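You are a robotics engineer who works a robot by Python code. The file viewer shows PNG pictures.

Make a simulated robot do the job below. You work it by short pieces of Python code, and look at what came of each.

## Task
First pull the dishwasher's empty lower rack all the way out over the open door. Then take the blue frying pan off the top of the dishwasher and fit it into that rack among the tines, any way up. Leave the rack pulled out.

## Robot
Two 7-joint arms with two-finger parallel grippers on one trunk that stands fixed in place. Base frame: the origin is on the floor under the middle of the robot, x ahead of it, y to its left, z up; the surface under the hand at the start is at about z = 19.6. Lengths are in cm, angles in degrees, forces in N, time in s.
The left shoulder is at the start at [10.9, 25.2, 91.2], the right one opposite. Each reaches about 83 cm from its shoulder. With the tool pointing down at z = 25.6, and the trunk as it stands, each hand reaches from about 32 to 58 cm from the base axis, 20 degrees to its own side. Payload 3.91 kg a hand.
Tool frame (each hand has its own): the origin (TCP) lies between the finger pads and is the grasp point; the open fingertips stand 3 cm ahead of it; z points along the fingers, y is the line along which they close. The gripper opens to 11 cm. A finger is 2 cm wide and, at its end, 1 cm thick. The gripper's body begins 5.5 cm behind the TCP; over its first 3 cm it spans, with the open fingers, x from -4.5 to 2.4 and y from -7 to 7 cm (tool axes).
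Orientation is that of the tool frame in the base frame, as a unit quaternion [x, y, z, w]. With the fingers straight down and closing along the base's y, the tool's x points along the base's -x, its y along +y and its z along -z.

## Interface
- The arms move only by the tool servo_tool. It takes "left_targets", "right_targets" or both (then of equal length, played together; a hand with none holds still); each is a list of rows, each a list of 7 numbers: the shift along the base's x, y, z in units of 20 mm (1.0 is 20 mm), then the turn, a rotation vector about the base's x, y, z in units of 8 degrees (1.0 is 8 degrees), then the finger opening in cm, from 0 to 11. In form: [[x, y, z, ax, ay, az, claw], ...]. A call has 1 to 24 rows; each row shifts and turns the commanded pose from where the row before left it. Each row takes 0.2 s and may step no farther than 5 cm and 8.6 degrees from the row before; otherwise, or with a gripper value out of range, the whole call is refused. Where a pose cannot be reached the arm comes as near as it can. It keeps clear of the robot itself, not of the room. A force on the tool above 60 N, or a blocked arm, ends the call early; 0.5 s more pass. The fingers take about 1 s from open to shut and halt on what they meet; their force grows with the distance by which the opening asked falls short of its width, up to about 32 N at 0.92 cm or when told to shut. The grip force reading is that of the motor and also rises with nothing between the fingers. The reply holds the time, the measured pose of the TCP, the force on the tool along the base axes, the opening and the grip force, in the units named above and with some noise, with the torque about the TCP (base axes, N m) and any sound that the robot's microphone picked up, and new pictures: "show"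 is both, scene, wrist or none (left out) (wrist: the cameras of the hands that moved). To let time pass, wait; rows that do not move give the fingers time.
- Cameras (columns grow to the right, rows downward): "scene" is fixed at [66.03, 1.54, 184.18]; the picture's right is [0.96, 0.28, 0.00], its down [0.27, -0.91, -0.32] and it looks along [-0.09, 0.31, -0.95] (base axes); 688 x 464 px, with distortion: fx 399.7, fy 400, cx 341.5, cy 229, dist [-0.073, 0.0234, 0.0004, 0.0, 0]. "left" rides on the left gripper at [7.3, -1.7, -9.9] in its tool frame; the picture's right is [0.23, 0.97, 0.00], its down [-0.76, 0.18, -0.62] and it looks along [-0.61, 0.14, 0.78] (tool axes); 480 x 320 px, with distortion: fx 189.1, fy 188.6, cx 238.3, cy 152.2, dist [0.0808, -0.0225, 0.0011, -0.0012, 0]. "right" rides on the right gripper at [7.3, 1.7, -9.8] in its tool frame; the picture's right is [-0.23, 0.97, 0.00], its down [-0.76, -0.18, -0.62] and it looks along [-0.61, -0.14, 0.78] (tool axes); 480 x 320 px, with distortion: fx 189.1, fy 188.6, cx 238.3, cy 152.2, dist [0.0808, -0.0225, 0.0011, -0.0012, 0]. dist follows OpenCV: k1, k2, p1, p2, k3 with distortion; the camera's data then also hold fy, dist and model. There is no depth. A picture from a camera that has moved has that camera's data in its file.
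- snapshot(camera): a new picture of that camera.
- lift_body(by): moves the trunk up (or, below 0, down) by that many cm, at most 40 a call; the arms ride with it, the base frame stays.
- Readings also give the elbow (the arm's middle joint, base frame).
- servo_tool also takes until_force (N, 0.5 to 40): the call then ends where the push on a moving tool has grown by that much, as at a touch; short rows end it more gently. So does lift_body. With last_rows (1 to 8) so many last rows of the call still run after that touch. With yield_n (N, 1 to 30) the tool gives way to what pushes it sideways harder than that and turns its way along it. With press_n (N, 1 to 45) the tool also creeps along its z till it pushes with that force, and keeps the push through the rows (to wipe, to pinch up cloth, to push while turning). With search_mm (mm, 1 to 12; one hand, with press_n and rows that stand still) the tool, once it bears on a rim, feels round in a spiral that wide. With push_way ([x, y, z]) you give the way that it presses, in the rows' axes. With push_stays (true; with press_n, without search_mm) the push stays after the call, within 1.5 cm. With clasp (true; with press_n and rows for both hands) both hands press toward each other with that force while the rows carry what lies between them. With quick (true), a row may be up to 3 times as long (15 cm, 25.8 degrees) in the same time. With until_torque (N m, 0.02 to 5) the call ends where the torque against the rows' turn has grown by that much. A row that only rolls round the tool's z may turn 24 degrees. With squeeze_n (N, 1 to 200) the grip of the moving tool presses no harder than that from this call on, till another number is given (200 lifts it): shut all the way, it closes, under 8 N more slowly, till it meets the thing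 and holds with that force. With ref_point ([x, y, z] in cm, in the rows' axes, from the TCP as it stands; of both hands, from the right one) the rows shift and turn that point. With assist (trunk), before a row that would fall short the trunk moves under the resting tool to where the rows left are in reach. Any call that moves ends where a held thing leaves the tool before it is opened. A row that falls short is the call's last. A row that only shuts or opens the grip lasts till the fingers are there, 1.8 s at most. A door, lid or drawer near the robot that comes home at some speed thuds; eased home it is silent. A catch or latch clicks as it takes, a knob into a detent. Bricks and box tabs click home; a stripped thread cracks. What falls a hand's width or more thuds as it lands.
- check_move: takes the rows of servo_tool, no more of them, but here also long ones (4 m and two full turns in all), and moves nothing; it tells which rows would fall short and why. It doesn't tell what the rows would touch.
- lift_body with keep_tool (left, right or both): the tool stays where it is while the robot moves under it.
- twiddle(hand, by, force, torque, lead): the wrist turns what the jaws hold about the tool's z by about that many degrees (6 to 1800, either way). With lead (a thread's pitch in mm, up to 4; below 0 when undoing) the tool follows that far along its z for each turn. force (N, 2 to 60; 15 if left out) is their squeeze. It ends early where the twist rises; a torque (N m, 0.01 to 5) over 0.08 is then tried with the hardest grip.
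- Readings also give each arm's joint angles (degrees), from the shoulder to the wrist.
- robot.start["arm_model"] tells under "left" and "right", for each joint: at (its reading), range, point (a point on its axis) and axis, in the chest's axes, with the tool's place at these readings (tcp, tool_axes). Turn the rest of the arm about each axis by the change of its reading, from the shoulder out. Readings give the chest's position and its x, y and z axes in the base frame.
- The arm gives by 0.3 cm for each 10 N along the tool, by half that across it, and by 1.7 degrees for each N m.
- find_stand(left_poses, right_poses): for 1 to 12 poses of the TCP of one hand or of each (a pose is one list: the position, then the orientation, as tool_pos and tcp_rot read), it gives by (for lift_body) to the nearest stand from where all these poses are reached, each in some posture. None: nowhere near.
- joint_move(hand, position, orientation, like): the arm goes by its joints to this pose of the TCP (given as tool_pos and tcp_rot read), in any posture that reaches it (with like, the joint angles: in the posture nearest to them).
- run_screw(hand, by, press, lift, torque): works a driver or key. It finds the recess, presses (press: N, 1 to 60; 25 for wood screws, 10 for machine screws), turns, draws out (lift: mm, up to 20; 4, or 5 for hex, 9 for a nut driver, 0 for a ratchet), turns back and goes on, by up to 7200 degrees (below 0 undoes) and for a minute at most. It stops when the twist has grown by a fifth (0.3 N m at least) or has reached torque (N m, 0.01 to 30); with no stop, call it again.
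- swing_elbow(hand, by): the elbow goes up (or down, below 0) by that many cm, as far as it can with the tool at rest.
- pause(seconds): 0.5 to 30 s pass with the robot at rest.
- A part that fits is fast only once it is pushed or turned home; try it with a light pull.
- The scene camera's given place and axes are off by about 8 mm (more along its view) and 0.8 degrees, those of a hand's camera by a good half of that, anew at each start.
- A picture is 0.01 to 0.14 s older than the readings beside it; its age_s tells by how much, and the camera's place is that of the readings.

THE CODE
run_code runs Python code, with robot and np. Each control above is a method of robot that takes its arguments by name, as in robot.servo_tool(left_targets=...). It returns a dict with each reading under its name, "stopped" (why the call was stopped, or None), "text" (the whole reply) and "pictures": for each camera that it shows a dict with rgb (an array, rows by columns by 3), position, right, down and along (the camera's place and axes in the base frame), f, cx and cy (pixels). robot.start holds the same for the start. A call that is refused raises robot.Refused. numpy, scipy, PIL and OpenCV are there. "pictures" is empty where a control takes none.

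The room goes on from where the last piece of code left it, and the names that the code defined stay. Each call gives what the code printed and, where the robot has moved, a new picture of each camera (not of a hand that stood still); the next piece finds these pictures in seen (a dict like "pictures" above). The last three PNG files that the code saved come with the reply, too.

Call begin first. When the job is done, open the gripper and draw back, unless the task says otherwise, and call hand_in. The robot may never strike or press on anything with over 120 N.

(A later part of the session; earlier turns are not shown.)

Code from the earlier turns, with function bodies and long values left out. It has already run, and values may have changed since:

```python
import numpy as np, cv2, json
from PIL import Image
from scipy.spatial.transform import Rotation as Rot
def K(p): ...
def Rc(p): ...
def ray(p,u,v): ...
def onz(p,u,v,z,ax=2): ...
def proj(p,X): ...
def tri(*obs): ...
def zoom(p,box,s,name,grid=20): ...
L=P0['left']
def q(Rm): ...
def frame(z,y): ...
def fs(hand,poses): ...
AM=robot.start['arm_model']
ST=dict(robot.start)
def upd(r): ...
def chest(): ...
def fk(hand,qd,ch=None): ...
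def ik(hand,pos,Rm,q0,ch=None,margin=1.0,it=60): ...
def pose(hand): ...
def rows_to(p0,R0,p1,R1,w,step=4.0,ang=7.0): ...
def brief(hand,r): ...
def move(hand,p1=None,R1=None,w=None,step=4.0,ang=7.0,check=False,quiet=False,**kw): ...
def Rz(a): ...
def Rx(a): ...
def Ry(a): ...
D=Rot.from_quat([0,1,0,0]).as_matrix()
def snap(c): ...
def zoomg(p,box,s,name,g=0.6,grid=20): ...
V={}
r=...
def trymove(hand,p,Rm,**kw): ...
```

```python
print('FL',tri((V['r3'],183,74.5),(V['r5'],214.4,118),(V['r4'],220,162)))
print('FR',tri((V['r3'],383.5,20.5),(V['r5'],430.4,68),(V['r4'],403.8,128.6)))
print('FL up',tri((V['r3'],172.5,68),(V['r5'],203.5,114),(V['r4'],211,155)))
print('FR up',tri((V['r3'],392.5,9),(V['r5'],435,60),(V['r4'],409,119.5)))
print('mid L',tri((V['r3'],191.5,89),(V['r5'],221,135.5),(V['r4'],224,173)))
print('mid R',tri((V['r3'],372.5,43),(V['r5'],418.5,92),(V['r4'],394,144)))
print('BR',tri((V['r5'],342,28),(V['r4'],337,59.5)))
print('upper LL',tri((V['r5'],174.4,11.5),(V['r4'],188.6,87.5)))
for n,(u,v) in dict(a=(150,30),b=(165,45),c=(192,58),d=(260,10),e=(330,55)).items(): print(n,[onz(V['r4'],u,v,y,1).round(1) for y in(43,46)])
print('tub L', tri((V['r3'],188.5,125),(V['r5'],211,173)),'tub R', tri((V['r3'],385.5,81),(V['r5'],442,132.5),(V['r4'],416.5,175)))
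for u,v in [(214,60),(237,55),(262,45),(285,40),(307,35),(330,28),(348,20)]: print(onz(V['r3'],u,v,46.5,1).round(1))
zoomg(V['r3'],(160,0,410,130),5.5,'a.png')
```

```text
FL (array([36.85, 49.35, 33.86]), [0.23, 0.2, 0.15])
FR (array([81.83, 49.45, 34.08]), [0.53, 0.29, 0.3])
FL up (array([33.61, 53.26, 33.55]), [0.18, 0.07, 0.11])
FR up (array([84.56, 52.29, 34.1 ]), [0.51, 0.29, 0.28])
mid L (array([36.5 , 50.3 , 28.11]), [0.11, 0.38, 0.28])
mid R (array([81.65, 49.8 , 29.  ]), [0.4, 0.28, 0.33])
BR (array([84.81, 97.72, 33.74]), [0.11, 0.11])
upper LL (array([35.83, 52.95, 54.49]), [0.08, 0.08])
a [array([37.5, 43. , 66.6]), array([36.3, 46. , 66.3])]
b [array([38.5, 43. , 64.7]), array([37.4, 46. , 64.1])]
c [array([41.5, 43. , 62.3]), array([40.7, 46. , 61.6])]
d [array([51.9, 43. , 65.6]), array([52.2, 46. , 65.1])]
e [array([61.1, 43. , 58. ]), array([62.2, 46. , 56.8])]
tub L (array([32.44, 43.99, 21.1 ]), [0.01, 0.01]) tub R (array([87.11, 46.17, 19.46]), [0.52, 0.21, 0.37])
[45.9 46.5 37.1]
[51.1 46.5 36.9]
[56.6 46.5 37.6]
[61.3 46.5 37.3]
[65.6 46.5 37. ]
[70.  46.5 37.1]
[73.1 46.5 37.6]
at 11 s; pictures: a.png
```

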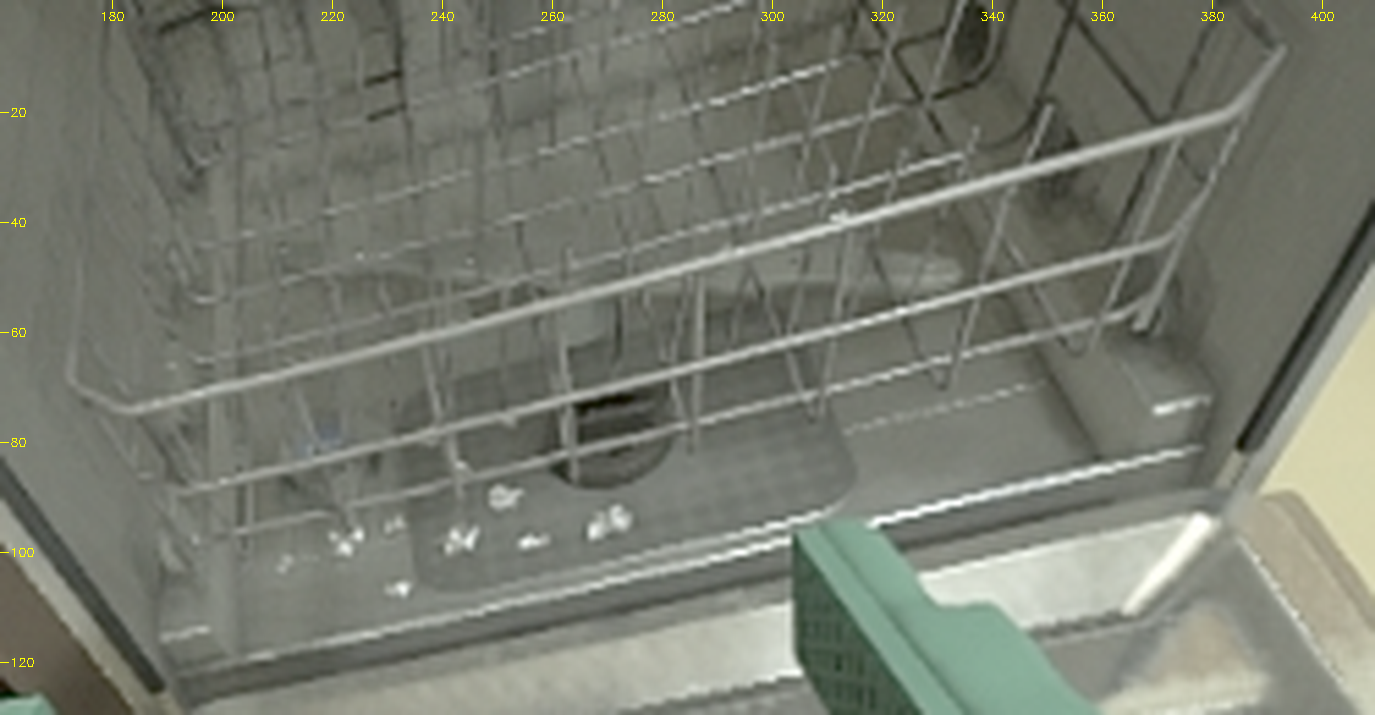

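```python
S=robot.snapshot(camera='scene')['pictures']['scene']
zoomg(S,(0,0,344,260),4,'a.png',g=0.7)
for z in (84,88,92):
    print(z,[onz(S,u,v,z).round(1).tolist() for u,v in[(247,173),(314,9),(30,118),(0,165)]],'|',[onz(L,u,v,z).round(1).tolist() for u,v in[(385,0),(480,30)]])
# right hand back and up, pointing at counter
trymove('right',[45,0,70],Rx(88)@Rz(-90)@D)
trymove('right',[40,-3,95],Rz(20)@Rx(115)@Rz(-90)@D)
V['r6']=snap('right')
zoomg(V['r6'],(0,0,480,240),3,'b.png')
```

```text
84 [[26.6, 42.1, 84.0], [25.9, 105.3, 84.0], [-44.9, 41.2, 84.0], [-45.1, 24.5, 84.0]] | [[24.2, 62.8, 84.0], [24.3, 80.5, 84.0]]
88 [[28.1, 40.5, 88.0], [27.5, 101.1, 88.0], [-40.5, 39.6, 88.0], [-40.7, 23.5, 88.0]] | [[24.7, 60.5, 88.0], [24.7, 76.4, 88.0]]
92 [[29.7, 38.9, 92.0], [29.1, 97.0, 92.0], [-36.0, 38.0, 92.0], [-36.2, 22.6, 92.0]] | [[25.1, 58.3, 92.0], [25.2, 72.3, 92.0]]
every row is in reach
right stop: None pos [45.11, 0.01, 70.22] q [0.509, 0.508, 0.49, -0.492] F [-0.2, -0.3, 0.1] T [-0.02, -0.03, 0.04] w 11.0 gf 0.0 
   J [71.9, 37.6, -55.0, 112.8, -59.0, 34.1, -71.8] elb [27.08, -43.8, 68.33] t 13.1 {}
every row is in reach
right stop: None pos [40.13, -3.0, 94.86] q [-0.308, -0.44, -0.483, 0.691] F [0.5, 0.6, -0.3] T [0.01, -0.01, -0.02] w 11.0 gf 0.1 
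   J [80.1, 30.7, -37.0, 122.9, -31.4, 42.6, -63.1] elb [31.35, -40.53, 70.0] t 15.0 {}
at 15 s; pictures: scene, right, a.png, b.png
```

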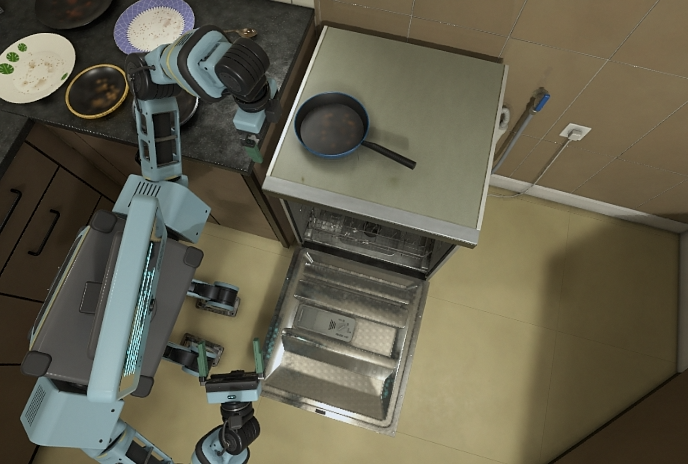

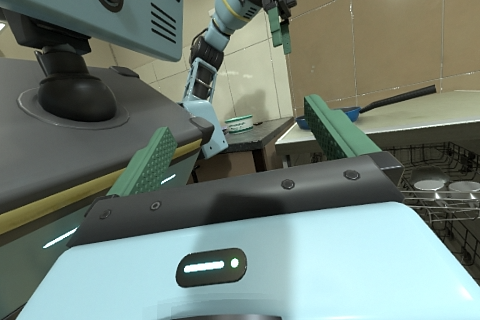

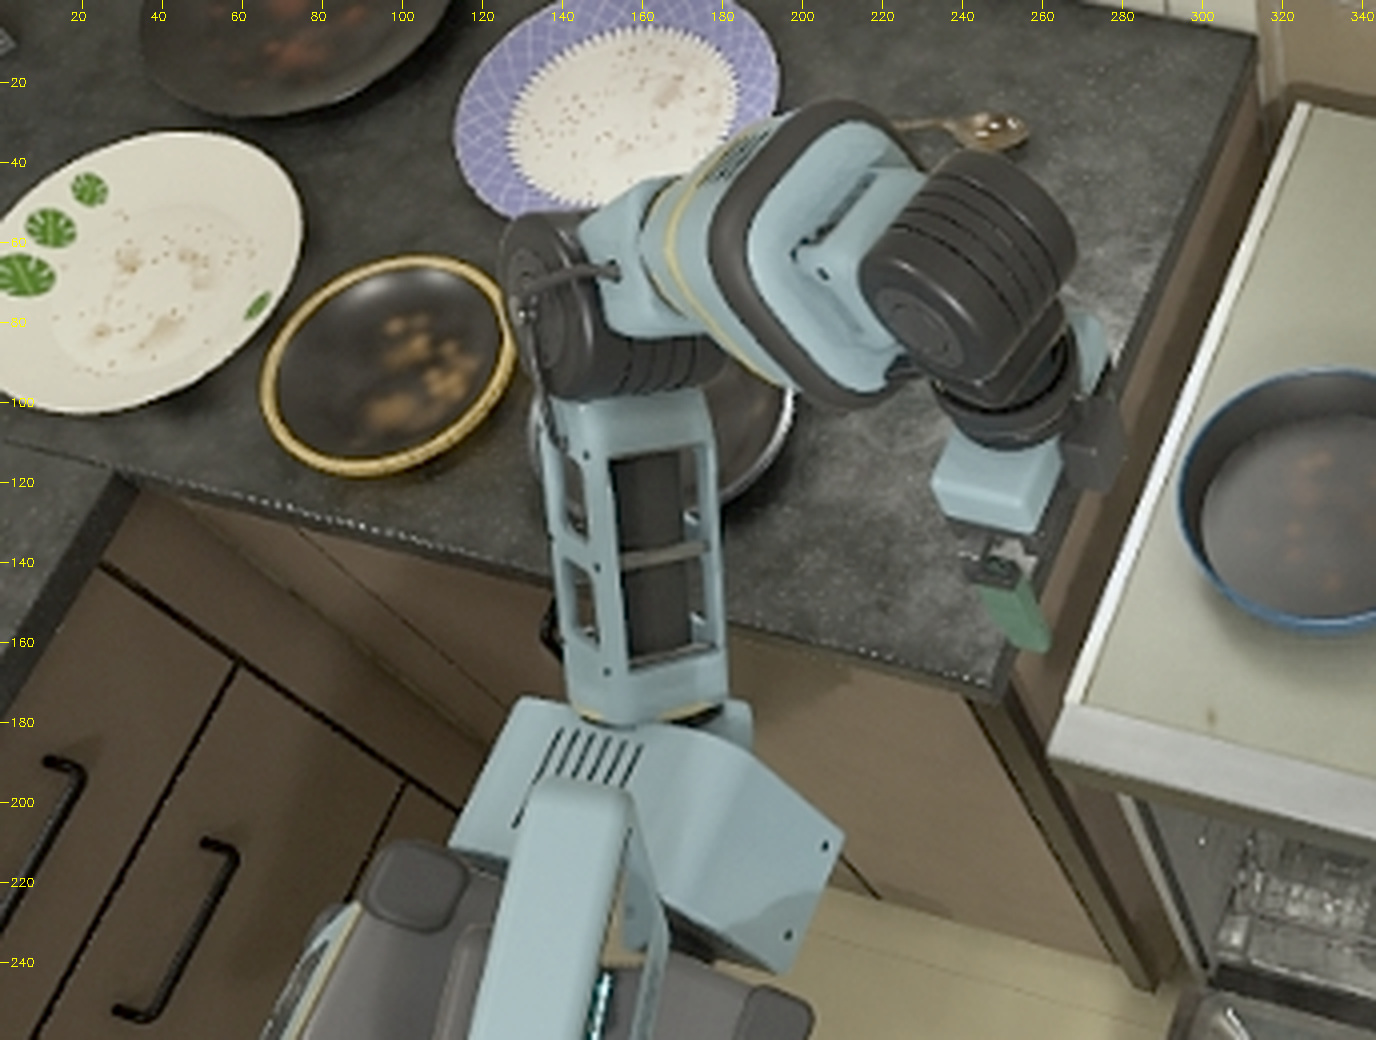

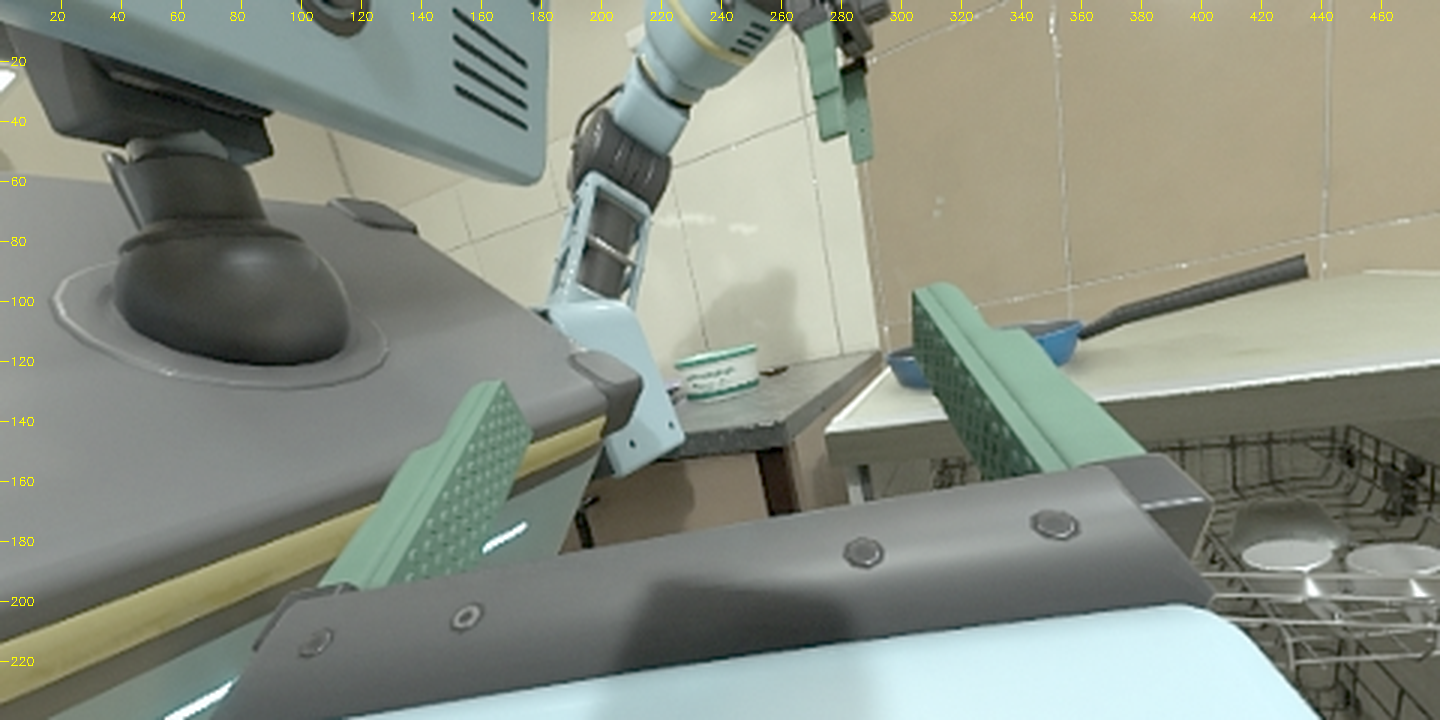

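```python
print('counter corner',tri((S,247,173),(V['r6'],260.5,140.5)))
print('dw corner',tri((S,262,188),(V['r6'],275,143.5),(L,226,8)))
print('handle end',tri((S,414.5,165.5),(V['r6'],435,88)))
print('handle root',tri((S,363,142.5),(L,285,157),(V['r6'],360,110.5)))
CH={0:chest()}
trymove('right',[42,-25,85],Rx(40)@Rz(-45)@D)
r=upd(robot.lift_body(by=15));print(r['text']);CH[15]=chest()
```

```text
counter corner (array([26.24, 40.92, 86.32]), [1.23, 1.23])
dw corner (array([30.9 , 39.  , 84.96]), [1.55, 1.11, 0.61])
handle end (array([68.95, 54.  , 91.51]), [1.64, 1.64])
handle root (array([53.92, 58.13, 88.45]), [1.6, 0.12, 1.61])
every row is in reach
right stop: None pos [42.08, -24.77, 84.92] q [0.36, 0.868, 0.317, -0.131] F [0.0, 0.1, 0.1] T [0.0, -0.01, 0.01] w 11.0 gf 0.0 
   J [92.9, 71.1, -29.9, 126.3, -60.6, 83.7, -80.4] elb [22.21, -56.1, 85.68] t 18.1 {}
clock: 20.4
left_tool_pos: [35.94, 42.61, 127.41]
left_tcp_rot: [0.0, 1.0, 0.0, -0.001]
left_contact_force: [-0.2, -0.2, 0.2]
left_ft_torque: [0.01, 0.01, -0.02]
left_width: 10.99
left_finger_force: 0.0
left_joint angles: [34.8, 137.0, 25.0, 82.1, 138.6, -115.1, 13.7]
left_elbow: [9.48, 46.98, 131.09]
right_tool_pos: [42.08, -24.83, 100.03]
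right_tcp_rot: [0.36, 0.869, 0.314, -0.131]
right_contact_force: [-0.5, 0.5, -0.5]
right_ft_torque: [-0.04, 0.03, -0.01]
right_width: 11.0
right_finger_force: 0.1
right_joint angles: [81.2, 58.9, -21.2, 119.9, -67.5, 94.9, -77.8]
right_elbow: [22.95, -53.26, 96.28]
trunk travel left (down, up): [-32.3, 19.1]
chest position: [5.97, 0.01, 107.18]
chest axes: [[0.8449, 0.0, -0.535], [0.0, 1.0, 0.0], [0.535, 0.0, 0.8449]]
at 20 s; pictures: scene, right, left
```

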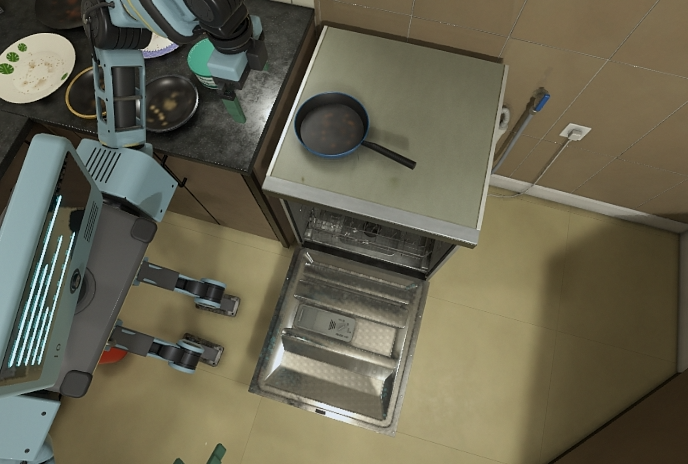

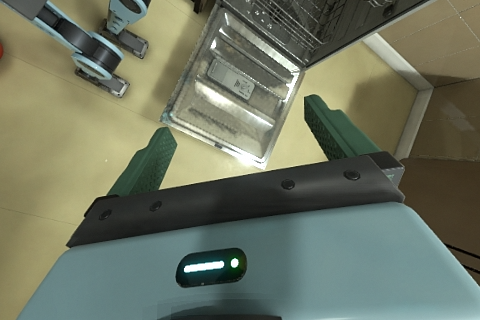

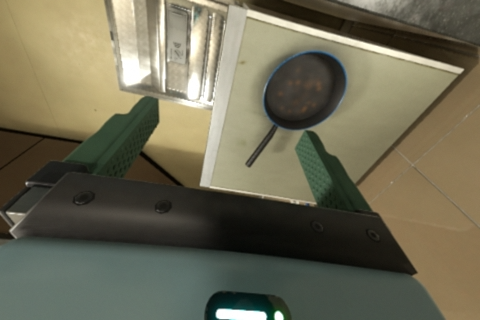

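```python
V['l1']=seen['left']
def chest_est(h):
    p=np.radians(40.5-0.547*h); 
    return np.array([9.4-0.225*h,0,92.48+0.98*h]),np.array([[np.cos(p),0,-np.sin(p)],[0,1,0],[np.sin(p),0,np.cos(p)]])
rng=np.random.default_rng(0)
def sols(hand,pos,Rm,ch,n=30):
    rg=np.array(AM[hand]['range']);out=[]
    for _ in range(n):
        q0=rng.uniform(rg[:,0],rg[:,1]);q0[1]=rng.uniform(-20,70)
        qq,e=ik(hand,np.array(pos,float),Rm,q0,ch,margin=3)
        if e<0.1: out.append(qq)
    return out
ch=chest_est(-15)
for Rm,nm in((Rx(45)@D,'cam -x'),(Rx(45)@Rz(180)@D,'cam +x')):
    print(nm)
    for s in sols('left',[50,49.4,34],Rm,ch,25):
        pts=fk('left',s,ch)[2]
        print(s.round(0),'elb',pts[3].round(0),'wr',pts[5].round(0))
```

```text
cam -x
[-54. 126.  53.  96.  47. -84.  64.] elb [35. 51. 70.] wr [50. 36. 47.]
[ 67. -19.  42.  96. -61. -67. -37.] elb [26. 16. 46.] wr [50. 36. 47.]
[  53.   28.   -9.   96.  -17. -102.    4.] elb [19. 40. 47.] wr [50. 36. 47.]
[  67.   50.  -43.   96.   12. -103.   31.] elb [23. 50. 55.] wr [50. 36. 47.]
[ 54.   5.  14.  96. 140.  90. 162.] elb [20. 29. 44.] wr [50. 36. 47.]
[-63. 123.  66.  96.  42. -88.  59.] elb [33. 52. 68.] wr [50. 36. 47.]
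[133. -19. 138.  96. 142.  -4.  56.] elb [46. 16. 71.] wr [50. 36. 47.]
[ 58.  -6.  25.  96. 131.  81. 153.] elb [22. 23. 44.] wr [50. 36. 47.]
[  53.   28.   -9.   96.  -17. -102.    3.] elb [19. 40. 47.] wr [50. 36. 47.]
[ 132.  -20.  136.   96.  -10.    3. -151.] elb [46. 16. 70.] wr [50. 36. 47.]
[ 129.   53. -131.   96. -131.   82. -115.] elb [35. 50. 71.] wr [50. 36. 47.]
cam +x
[ 53.   9.   9.  96. 144.  93. -14.] elb [20. 31. 44.] wr [50. 36. 47.]
[ 133.  -19.  137.   96.  151.   -4. -132.] elb [46. 16. 71.] wr [50. 36. 47.]
[ 53.  13.   6.  96. -32. -95. 169.] elb [19. 33. 44.] wr [50. 36. 47.]
[  99.   59.  -89.   96. -147.   95.   51.] elb [29. 52. 64.] wr [50. 36. 47.]
[ 53.  26.  -7.  96. 161. 101.   1.] elb [19. 39. 46.] wr [50. 36. 47.]
[ 53.  20.  -1.  96. 155.  99.  -5.] elb [19. 36. 45.] wr [50. 36. 47.]
[ 53.  13.   6.  96. -32. -95. 169.] elb [19. 33. 44.] wr [50. 36. 47.]
[ 65. -17.  39.  96. 121.  70. -36.] elb [26. 17. 46.] wr [50. 36. 47.]
[  78.   56.  -60.   96.   21. -100. -140.] elb [26. 51. 59.] wr [50. 36. 47.]
[ -63.  123.   66.   96.   42.  -88. -121.] elb [33. 52. 68.] wr [50. 36. 47.]
[ 67. -19.  42.  96. 119.  68. -37.] elb [26. 16. 46.] wr [50. 36. 47.]
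[132. -20. 136.  96. -18.   4.  36.] elb [46. 16. 70.] wr [50. 36. 47.]
[  55.   35.  -17.   96.   -8. -103. -168.] elb [20. 44. 49.] wr [50. 36. 47.]
[ 110.   58. -104.   96. -141.   91.   56.] elb [31. 52. 66.] wr [50. 36. 47.]
[ 136.   48. -143.   96. -126.   76.   70.] elb [38. 49. 73.] wr [50. 36. 47.]
[ 54.   5.  13.  96. 141.  90. -18.] elb [20. 29. 44.] wr [50. 36. 47.]
[ 66. -18.  41.  96. -60. -68. 143.] elb [26. 17. 46.] wr [50. 36. 47.]
[  75.   55.  -55.   96. -161.  101.   38.] elb [25. 51. 58.] wr [50. 36. 47.]
[ 62. -13.  34.  96. -56. -74. 147.] elb [24. 19. 45.] wr [50. 36. 47.]
[ 53.  24.  -5.  96. 159. 100.  -1.] elb [19. 38. 46.] wr [50. 36. 47.]
[132. -20. 136.  96.  -7.   3.  26.] elb [46. 16. 70.] wr [50. 36. 47.]
at 20 s; pictures: none, as the robot has not moved
```

```python
r=upd(robot.lift_body(by=12));CH[27]=chest();brief('left',r);print(chest())
q0=np.array(ST['left_joint angles'])
def showpath(hand,qs,n=4,ch=None):
    for a,b in zip(qs[:-1],qs[1:]):
        for s in np.linspace(0,1,n+1)[1:]:
            qq=np.array(a)*(1-s)+np.array(b)*s;p,Rr,pts,_=fk(hand,qq,ch)
            print(qq.round(0),'elb',pts[3].round(0),'wr',pts[5].round(0),'tcp',p.round(0),'z',Rr[:,2].round(2))
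        print()
way=[q0,[40,90,40,80,100,-70,10],[110,90,-35,80,40,-50,10],[110,45,-30,80,0,-50,0],[90,5,10,85,-25,-70,-10]]
showpath('left',way,3)
```

```text
left stop: None pos [36.14, 42.57, 139.38] q [-0.002, 1.0, 0.0, -0.002] F [0.0, 0.0, 0.0] T [0.0, -0.02, 0.02] w 10.99 gf 0.1 
   J [18.1, 137.2, 29.1, 78.0, 136.6, -115.0, 13.4] elb [9.53, 46.99, 143.44] t 22.5 {}
(array([ 3.2200e+00, -3.0000e-02,  1.1916e+02]), array([[ 0.9284,  0.    , -0.3715],
       [ 0.    ,  1.    ,  0.    ],
       [ 0.3715,  0.    ,  0.9284]]))
[  25.  121.   33.   79.  124. -100.   12.] elb [  6.  53. 137.] wr [ 30.  52. 157.] tcp [ 39.  50. 140.] z [ 0.44 -0.12 -0.89]
[ 33. 106.  36.  79. 112. -85.  11.] elb [  5.  57. 129.] wr [ 25.  60. 153.] tcp [ 40.  57. 142.] z [ 0.8  -0.16 -0.58]
[ 40.  90.  40.  80. 100. -70.  10.] elb [  7.  58. 121.] wr [ 22.  67. 146.] tcp [ 41.  65. 143.] z [ 0.98 -0.1  -0.18]

[ 63.  90.  15.  80.  80. -63.  10.] elb [  7.  58. 121.] wr [ 23.  67. 146.] tcp [ 41.  71. 143.] z [ 0.96  0.23 -0.14]
[ 87.  90. -10.  80.  60. -57.  10.] elb [  7.  58. 121.] wr [ 24.  67. 145.] tcp [ 40.  76. 145.] z [ 0.86  0.51 -0.03]
[110.  90. -35.  80.  40. -50.  10.] elb [  7.  58. 121.] wr [ 25.  67. 145.] tcp [ 38.  80. 147.] z [0.71 0.69 0.13]

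[110.  75. -33.  80.  27. -50.   7.] elb [ 15.  57. 121.] wr [ 34.  61. 145.] tcp [ 49.  72. 149.] z [0.76 0.61 0.22]
[110.  60. -32.  80.  13. -50.   3.] elb [ 23.  53. 120.] wr [ 42.  53. 145.] tcp [ 57.  63. 151.] z [0.79 0.53 0.31]
[110.  45. -30.  80.   0. -50.   0.] elb [ 30.  48. 120.] wr [ 47.  43. 145.] tcp [ 62.  51. 153.] z [0.8  0.44 0.41]

[103.  32. -17.  82.  -8. -57.  -3.] elb [ 34.  42. 117.] wr [ 49.  39. 144.] tcp [ 65.  47. 150.] z [0.82 0.47 0.32]
[ 97.  18.  -3.  83. -17. -63.  -7.] elb [ 36.  35. 113.] wr [ 51.  36. 140.] tcp [ 67.  46. 143.] z [0.85 0.51 0.14]
[ 90.   5.  10.  85. -25. -70. -10.] elb [ 37.  29. 109.] wr [ 53.  34. 135.] tcp [ 69.  44. 132.] z [ 0.85  0.51 -0.13]
at 22 s; pictures: scene, right, left
```

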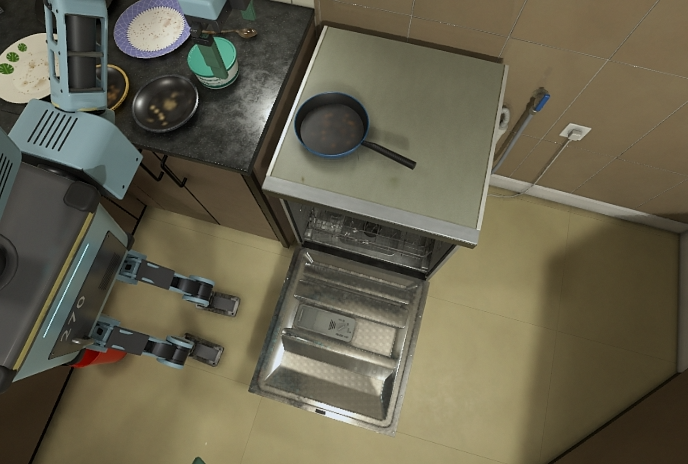

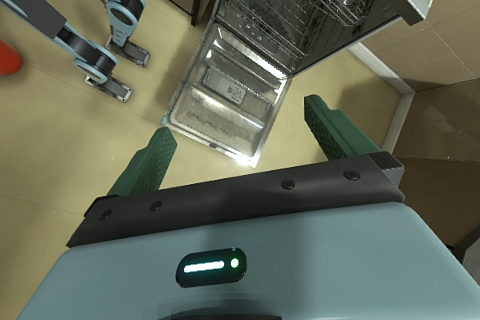

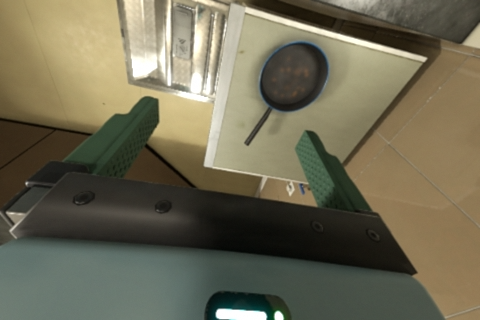

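```python
V['l2']=seen['left']
way=[q0,[30,110,25,95,130,-80,10],[40,90,-5,100,110,-40,10],[100,85,-65,100,80,-15,-10],[95,45,-55,95,40,-30,-20],[75,10,-10,85,0,-70,-20]]
showpath('left',way,3)
```

```text
[  22.  128.   28.   84.  134. -103.   12.] elb [  8.  50. 140.] wr [ 34.  47. 155.] tcp [ 38.  44. 137.] z [ 0.19 -0.13 -0.97]
[ 26. 119.  26.  89. 132. -92.  11.] elb [  6.  54. 136.] wr [ 33.  50. 151.] tcp [ 40.  45. 135.] z [ 0.38 -0.26 -0.89]
[ 30. 110.  25.  95. 130. -80.  10.] elb [  6.  56. 131.] wr [ 32.  52. 147.] tcp [ 42.  44. 133.] z [ 0.54 -0.39 -0.75]

[ 33. 103.  15.  97. 123. -67.  10.] elb [  6.  57. 127.] wr [ 34.  55. 141.] tcp [ 47.  48. 128.] z [ 0.66 -0.38 -0.64]
[ 37.  97.   5.  98. 117. -53.  10.] elb [  7.  58. 123.] wr [ 36.  56. 133.] tcp [ 50.  50. 123.] z [ 0.76 -0.36 -0.54]
[ 40.  90.  -5. 100. 110. -40.  10.] elb [  8.  58. 119.] wr [ 38.  56. 126.] tcp [ 54.  49. 118.] z [ 0.84 -0.35 -0.42]

[ 60.  88. -25. 100. 100. -32.   3.] elb [  9.  58. 118.] wr [ 39.  56. 125.] tcp [ 56.  51. 120.] z [ 0.91 -0.26 -0.31]
[ 80.  87. -45. 100.  90. -23.  -3.] elb [ 10.  58. 118.] wr [ 39.  55. 125.] tcp [ 58.  51. 122.] z [ 0.96 -0.21 -0.17]
[100.  85. -65. 100.  80. -15. -10.] elb [ 11.  58. 119.] wr [ 40.  53. 126.] tcp [ 59.  49. 125.] z [ 0.98 -0.21 -0.03]

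[ 98.  72. -62.  98.  67. -20. -13.] elb [ 18.  56. 117.] wr [ 46.  46. 125.] tcp [ 64.  40. 124.] z [ 0.95 -0.31 -0.05]
[ 97.  58. -58.  97.  53. -25. -17.] elb [ 24.  52. 115.] wr [ 50.  38. 125.] tcp [ 67.  31. 124.] z [ 0.92 -0.38 -0.04]
[ 95.  45. -55.  95.  40. -30. -20.] elb [ 30.  47. 113.] wr [ 52.  29. 124.] tcp [ 69.  21. 124.] z [ 0.9  -0.43 -0.01]

[ 88.  33. -40.  92.  27. -43. -20.] elb [ 32.  42. 109.] wr [ 53.  26. 126.] tcp [ 72.  21. 125.] z [ 0.96 -0.27 -0.01]
[ 82.  22. -25.  88.  13. -57. -20.] elb [ 34.  36. 105.] wr [ 55.  26. 125.] tcp [ 74.  25. 123.] z [ 0.99 -0.06 -0.12]
[ 75.  10. -10.  85.   0. -70. -20.] elb [ 33.  30. 101.] wr [ 56.  26. 121.] tcp [ 74.  29. 114.] z [ 0.92  0.12 -0.37]
at 22 s; pictures: none, as the robot has not moved
```

```python
def jmove(hand,qd):
    p,Rr,_,_=fk(hand,qd)
    r=upd(robot.joint_move(hand=hand,position=p.round(2).tolist(),orientation=q(Rr),like=[float(x) for x in qd]))
    brief(hand,r);return r
for w_ in way[1:]:
    r=jmove('left',w_)
    if r['stopped'] or np.abs(np.array(r['left_joint angles'])-w_).max()>20: print('deviation');break
```

```text
left stop: None pos [42.11, 44.36, 133.31] q [0.061, 0.932, -0.191, 0.301] F [-0.6, 0.2, -0.4] T [-0.01, -0.01, -0.01] w 10.99 gf 0.0 
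   J [29.3, 109.6, 25.4, 95.0, 129.7, -79.9, 10.1] elb [6.33, 55.89, 131.22] t 24.2 {}
left stop: None pos [53.72, 49.4, 118.38] q [-0.048, 0.842, -0.233, 0.484] F [0.5, 0.6, -0.9] T [-0.01, -0.03, 0.0] w 10.99 gf 0.0 
   J [30.4, 93.4, 1.2, 100.0, 114.2, -36.6, 8.2] elb [7.74, 58.17, 121.29] t 26.0 {}
left stop: None pos [58.96, 49.42, 125.72] q [0.201, 0.685, 0.055, 0.698] F [0.3, 0.5, -1.1] T [-0.01, -0.03, 0.01] w 10.99 gf 0.1 
   J [91.0, 84.5, -55.8, 99.8, 79.5, -15.6, -10.2] elb [10.93, 58.15, 118.36] t 29.1 {}
left stop: None pos [69.08, 21.07, 125.5] q [0.461, 0.535, 0.185, 0.683] F [-0.3, -0.4, 0.0] T [-0.01, -0.03, -0.03] w 10.99 gf 0.1 
   J [102.6, 47.7, -64.8, 95.3, 37.1, -27.1, -11.0] elb [29.14, 48.16, 115.9] t 31.2 {}
left stop: None pos [73.59, 28.5, 114.34] q [0.195, 0.803, 0.208, 0.523] F [0.6, 0.3, 0.6] T [0.0, -0.01, 0.02] w 10.99 gf 0.0 
   J [105.4, 40.9, -76.3, 85.0, 26.9, -58.9, 28.5] elb [31.87, 44.84, 116.49] t 32.8 {}
deviation
at 33 s; pictures: scene, left
```

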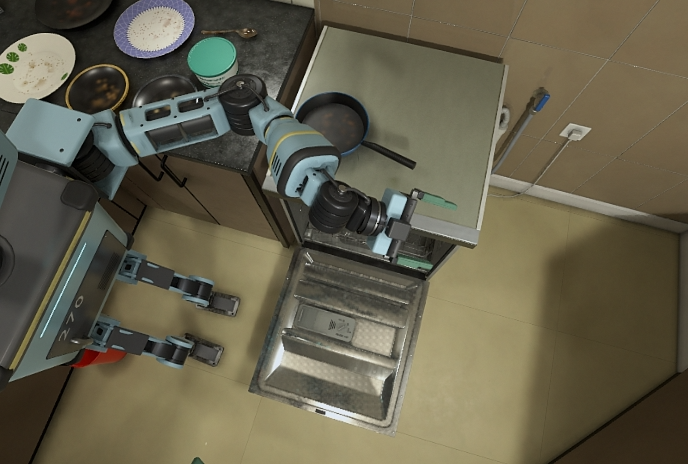

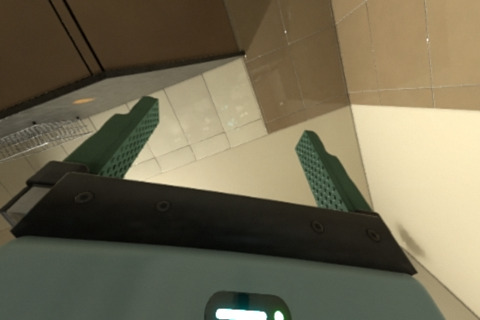

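```python
r=upd(robot.swing_elbow(hand='left',by=-16));brief('left',r)
move('left',[58,18,85],Ry(-30)@D,check=True)
```

```text
left stop: None pos [73.54, 28.49, 114.3] q [0.198, 0.804, 0.204, 0.523] F [0.7, -0.6, 0.8] T [-0.01, -0.02, -0.03] w 10.99 gf 0.0 
   J [74.6, 8.7, -8.2, 85.3, -0.8, -70.3, -22.0] elb [33.29, 29.47, 100.94] t 35.0 {}
every row is in reach
at 35 s; pictures: scene
```

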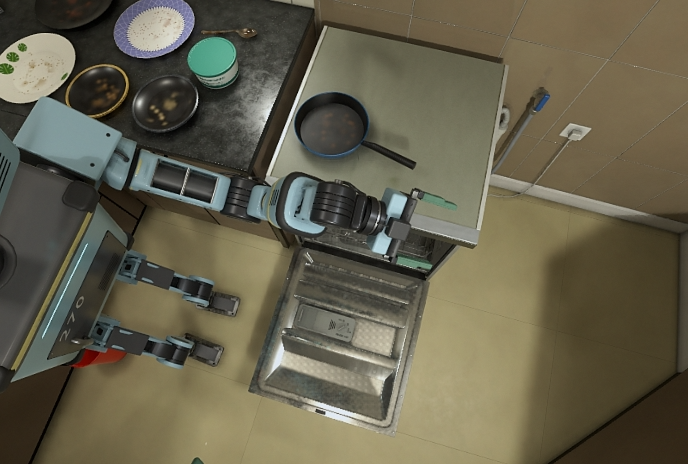

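```python
move('left',[66,22,100],Ry(-50)@D)
if ST['left_elbow'][1]<34: move('left',[58,16,85],Ry(-30)@D)
```

```text
left stop: None pos [65.96, 22.13, 99.91] q [-0.003, 0.906, 0.002, 0.423] F [0.2, 0.8, -0.5] T [0.01, 0.02, 0.02] w 10.99 gf 0.1 
   J [57.5, -4.3, -1.3, 97.2, -4.8, -83.1, 1.0] elb [26.93, 22.51, 93.26] t 36.7 {}
left stop: None pos [58.09, 16.08, 85.3] q [-0.001, 0.965, -0.001, 0.261] F [0.2, 0.8, -0.9] T [0.03, -0.02, -0.02] w 10.99 gf 0.0 
   J [44.3, -9.4, -6.5, 95.4, -10.1, -88.9, 5.5] elb [20.32, 19.42, 89.2] t 38.2 {}
at 38 s; pictures: scene, left
```

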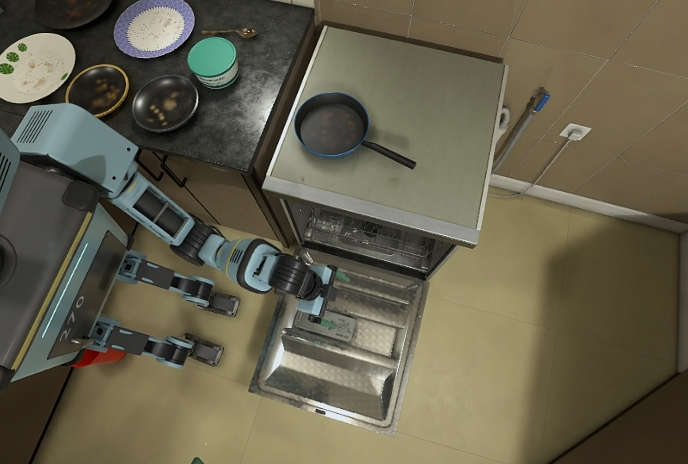

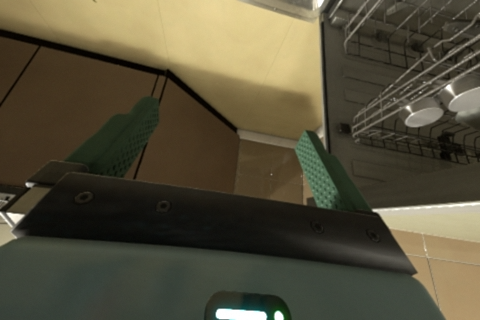

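```python
r=upd(robot.lift_body(by=-20));brief('left',r);brief('right',r);print(r['trunk travel left (down, up)'])
if not r['stopped'] and ST['left_elbow'][1]<30:
    r=upd(robot.lift_body(by=-17));brief('left',r);brief('right',r);print(r['trunk travel left (down, up)'],chest());CH[-10]=chest()
```

```text
left stop: None pos [58.16, 15.93, 65.23] q [-0.001, 0.966, -0.001, 0.259] F [0.6, 0.8, -0.3] T [0.03, 0.0, 0.0] w 10.99 gf 0.1 
   J [52.7, -10.0, -7.4, 104.2, -11.3, -91.7, 4.7] elb [20.99, 19.03, 68.22] t 41.2 {}
right stop: None pos [42.16, -24.82, 92.11] q [0.359, 0.869, 0.315, -0.131] F [0.0, -0.6, -0.6] T [0.04, 0.0, 0.02] w 11.0 gf 0.1 
   J [79.7, 56.5, -14.4, 122.8, -68.9, 97.7, -75.8] elb [24.05, -52.39, 86.99] t 41.2 {}
[-24.3, 27.1]
left stop: None pos [58.13, 15.91, 48.2] q [-0.001, 0.966, -0.001, 0.259] F [0.3, 0.6, 0.0] T [0.04, 0.0, -0.01] w 10.99 gf 0.0 
   J [55.7, -11.1, -8.9, 116.1, -13.5, -96.9, 3.1] elb [22.29, 18.51, 48.78] t 43.9 {}
right stop: None pos [42.03, -24.67, 75.19] q [0.359, 0.869, 0.316, -0.13] F [0.1, 0.0, -0.1] T [-0.05, -0.01, 0.01] w 11.0 gf 0.1 
   J [84.1, 59.8, -5.2, 131.7, -63.2, 97.2, -69.9] elb [26.66, -53.59, 68.71] t 43.9 {}
[-7.3, 44.1] (array([1.269e+01, 1.000e-02, 8.174e+01]), array([[ 0.6923,  0.    , -0.7216],
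       [ 0.    ,  1.    ,  0.    ],
       [ 0.7216,  0.    ,  0.6923]]))
at 44 s; pictures: scene, right, left
```

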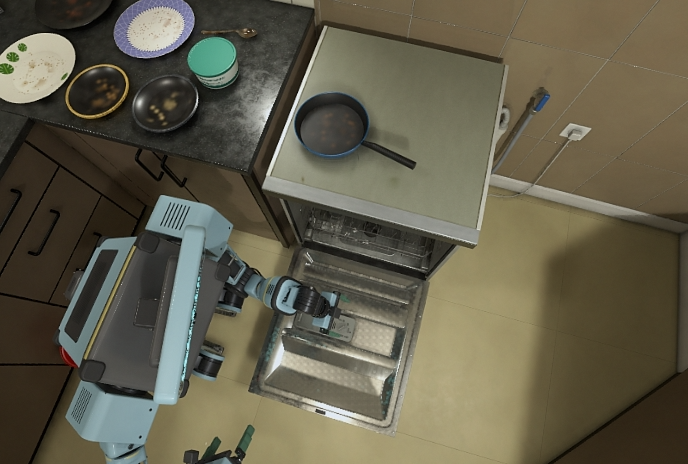

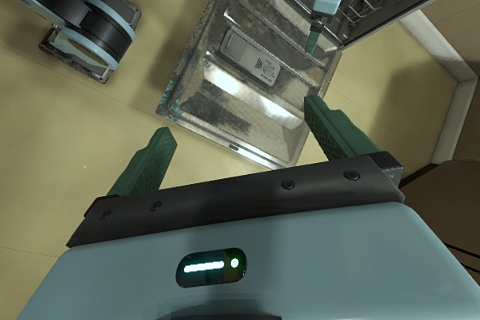

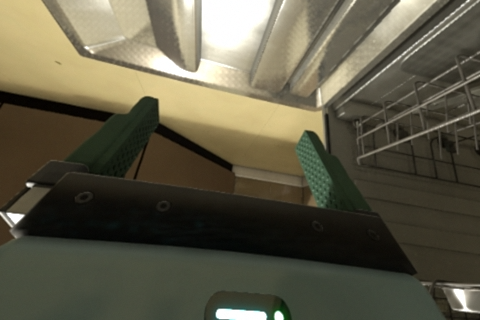

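```python
for u,v in[(204,87),(218.5,82.5),(240,78),(262.5,72),(286,66),(311.5,59.5),(338,52),(364.5,45)]: print(onz(V['r3'],u,v,50,1).round(1))
def simpath(hand,poses,q0=None,ch=None,n=4):
    qq=np.array(ST[hand+'_joint angles'] if q0 is None else q0,float);p0,R0,_,_=fk(hand,qq,ch)
    for p1,R1 in poses:
        rv=Rot.from_matrix(R1@R0.T).as_rotvec();worst=0
        for s in np.linspace(0,1,n*3+1)[1:]:
            qq,e=ik(hand,p0+(np.array(p1)-p0)*s,Rot.from_rotvec(rv*s).as_matrix()@R0,qq,ch);worst=max(worst,e)
        pts=fk(hand,qq,ch)[2]
        print(np.round(p1,1),'err %.1f'%worst,qq.round(0),'elb',pts[3].round(0),'wr',pts[5].round(0))
        p0,R0=np.array(p1,float),R1
    return qq
simpath('left',[([52,36,45],Rx(40)@D),([52,49.4,34],Rx(40)@D),([52,35,34],Rx(35)@D),([52,20,34],Rx(15)@D),([52,5,34],Rx(-10)@D),([52,-5,34],Rx(-20)@D)])
move('left',[52,36,45],Rx(40)@D,check=True)
```

```text
[40.  50.  28.1]
[44.3 50.  28.4]
[50.2 50.  28.2]
[56.2 50.  28.3]
[62.2 50.  28.3]
[68.4 50.  28.3]
[74.5 50.  28.4]
[80.3 50.  28.4]
[52 36 45] err 0.0 [  57.    3.   -5.  106.  -41. -114.  -14.] elb [23. 26. 48.] wr [52. 24. 60.]
[52.  49.4 34. ] err 0.0 [ 54.  12.   7.  86. -29. -89. -10.] elb [21. 32. 49.] wr [52. 37. 49.]
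[52 35 34] err 0.0 [ 53.  -0.  -1.  92. -36. -98.  -4.] elb [21. 25. 48.] wr [52. 24. 50.]
[52 20 34] err 0.0 [  54.  -14.   -3.   94.  -29. -102.   -1.] elb [21. 17. 49.] wr [52. 15. 52.]
[52  5 34] err 0.0 [ 55. -22.  -6.  89. -11. -99.   7.] elb [22. 12. 50.] wr [52.  8. 53.]
[52 -5 34] err 0.0 [ 58. -22. -15.  80.   1. -91.  19.] elb [23. 12. 51.] wr [52.  2. 52.]
every row is in reach
at 44 s; pictures: scene
```

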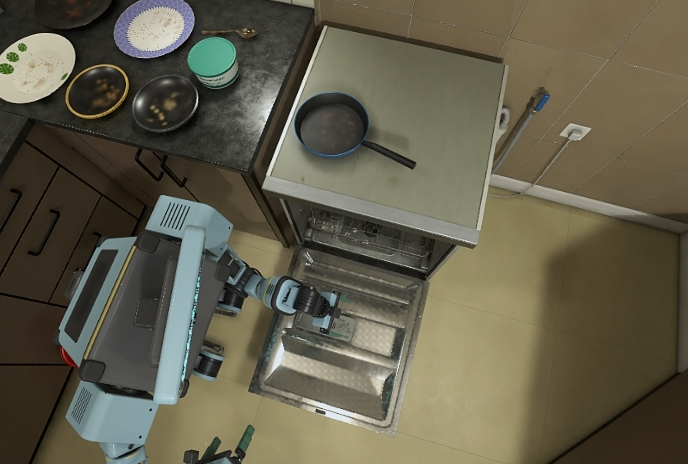

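```python
move('left',[55,28,43],Rx(25)@Ry(-8)@D)
if ST['left_elbow'][1]<32: move('left',[53.2,39,41],Rx(42)@D,w=5)
V['l3']=snap('left')
def overlay(p,pts_list,name,box=(0,0,480,320),s=3,g=0.6):
    pp=dict(p);a=(255*(p['rgb']/255.)**g).astype(np.uint8)
    im=Image.fromarray(a).crop(box);im=im.resize((int(im.width*s),int(im.height*s)),Image.LANCZOS);a=np.array(im).copy()
    for pts in pts_list:
        pts=np.array(pts,float);ok=((pts-p['position'])@np.array(p['along']))>1
        if not ok.any():continue
        for u,v in proj(p,pts[ok]):
            if abs(u)<2000 and abs(v)<2000: cv2.circle(a,(int((u+.5-box[0])*s),int((v+.5-box[1])*s)),2,(255,0,0),-1)
    for x in range((box[0]//20+1)*20,box[2],20):
        X=int((x+.5-box[0])*s); cv2.line(a,(X,0),(X,8),(255,255,0),1); cv2.putText(a,str(x),(X-12,20),0,.4,(255,255,0),1)
    for y in range((box[1]//20+1)*20,box[3],20):
        Y=int((y+.5-box[1])*s); cv2.line(a,(0,Y),(8,Y),(255,255,0),1); cv2.putText(a,str(y),(10,Y+4),0,.4,(255,255,0),1)
    Image.fromarray(a).save(name)
wire=[[x,49.4,34] for x in np.arange(38.2,82,3)]
ups=[[x,50,28.3] for x in np.arange(44.2,82,6)]
overlay(V['l3'],[wire,ups],'a.png',(60,0,480,240),3.3)
```

```text
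left stop: None pos [54.92, 28.23, 42.88] q [0.015, 0.974, 0.216, 0.067] F [-0.8, -0.3, -0.1] T [-0.02, 0.01, -0.03] w 10.99 gf 0.0 
   J [58.6, 0.6, -9.0, 105.3, -25.1, -110.9, -3.3] elb [24.1, 25.25, 48.3] t 45.4 {}
left stop: None pos [53.12, 38.96, 41.12] q [0.002, 0.935, 0.356, 0.002] F [0.0, -0.3, 0.5] T [0.02, -0.02, 0.0] w 5.0 gf 0.1 
   J [56.7, 0.4, 1.3, 98.9, -43.0, -103.2, -14.3] elb [23.01, 25.52, 48.25] t 46.6 {}
at 47 s; pictures: scene, left, a.png
```

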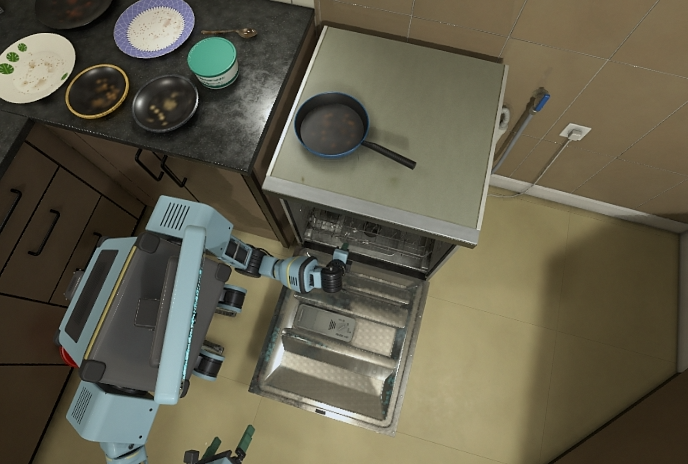

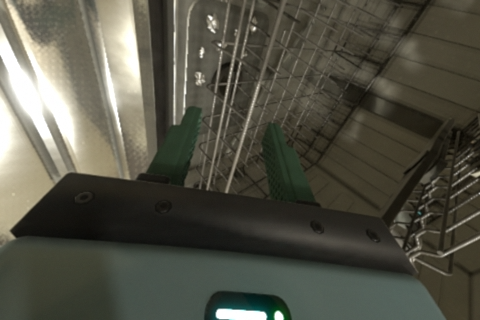

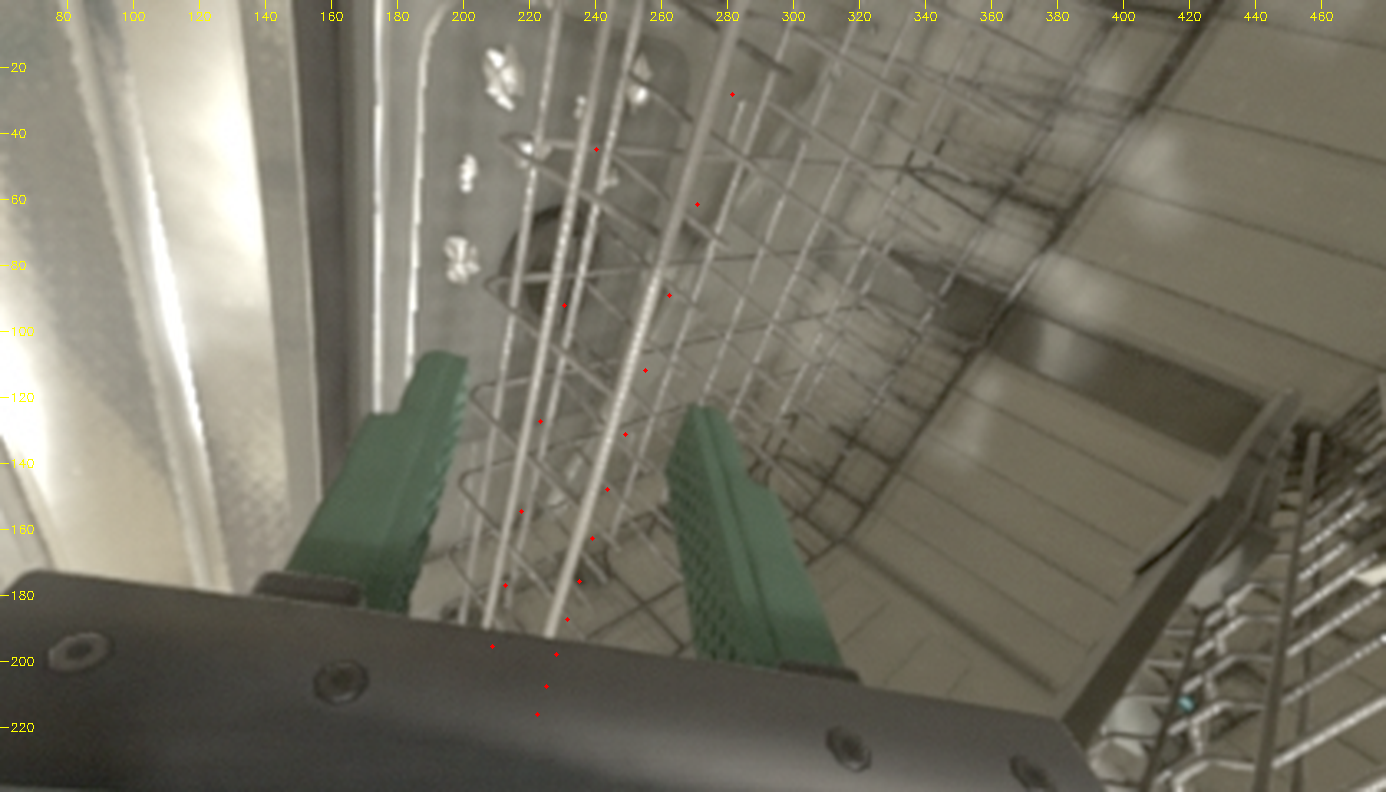

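```python
Rg=Rx(42)@D; zg=Rg[:,2]
wp=np.array([53.7,49.0,33.6])
move('left',wp-zg*5.5,Rg,w=4,step=2,until_force=8)
V['l4']=snap('left')
wire=[[x,49.0,33.6] for x in np.arange(38.7,82,3)]
ups=[[x,49.6,28] for x in np.arange(44.7,82,6)]
overlay(V['l4'],[wire,ups],'a.png',(120,0,400,220),4.5)
```

```text
left stop: None pos [53.88, 45.21, 37.62] q [-0.001, 0.933, 0.359, 0.0] F [-0.4, 0.2, -0.4] T [0.01, -0.02, 0.0] w 3.99 gf 0.0 
   J [57.5, 5.3, 6.7, 90.2, -38.0, -94.5, -13.1] elb [23.38, 28.49, 48.37] t 50.0 {}
at 50 s; pictures: scene, left, a.png
```

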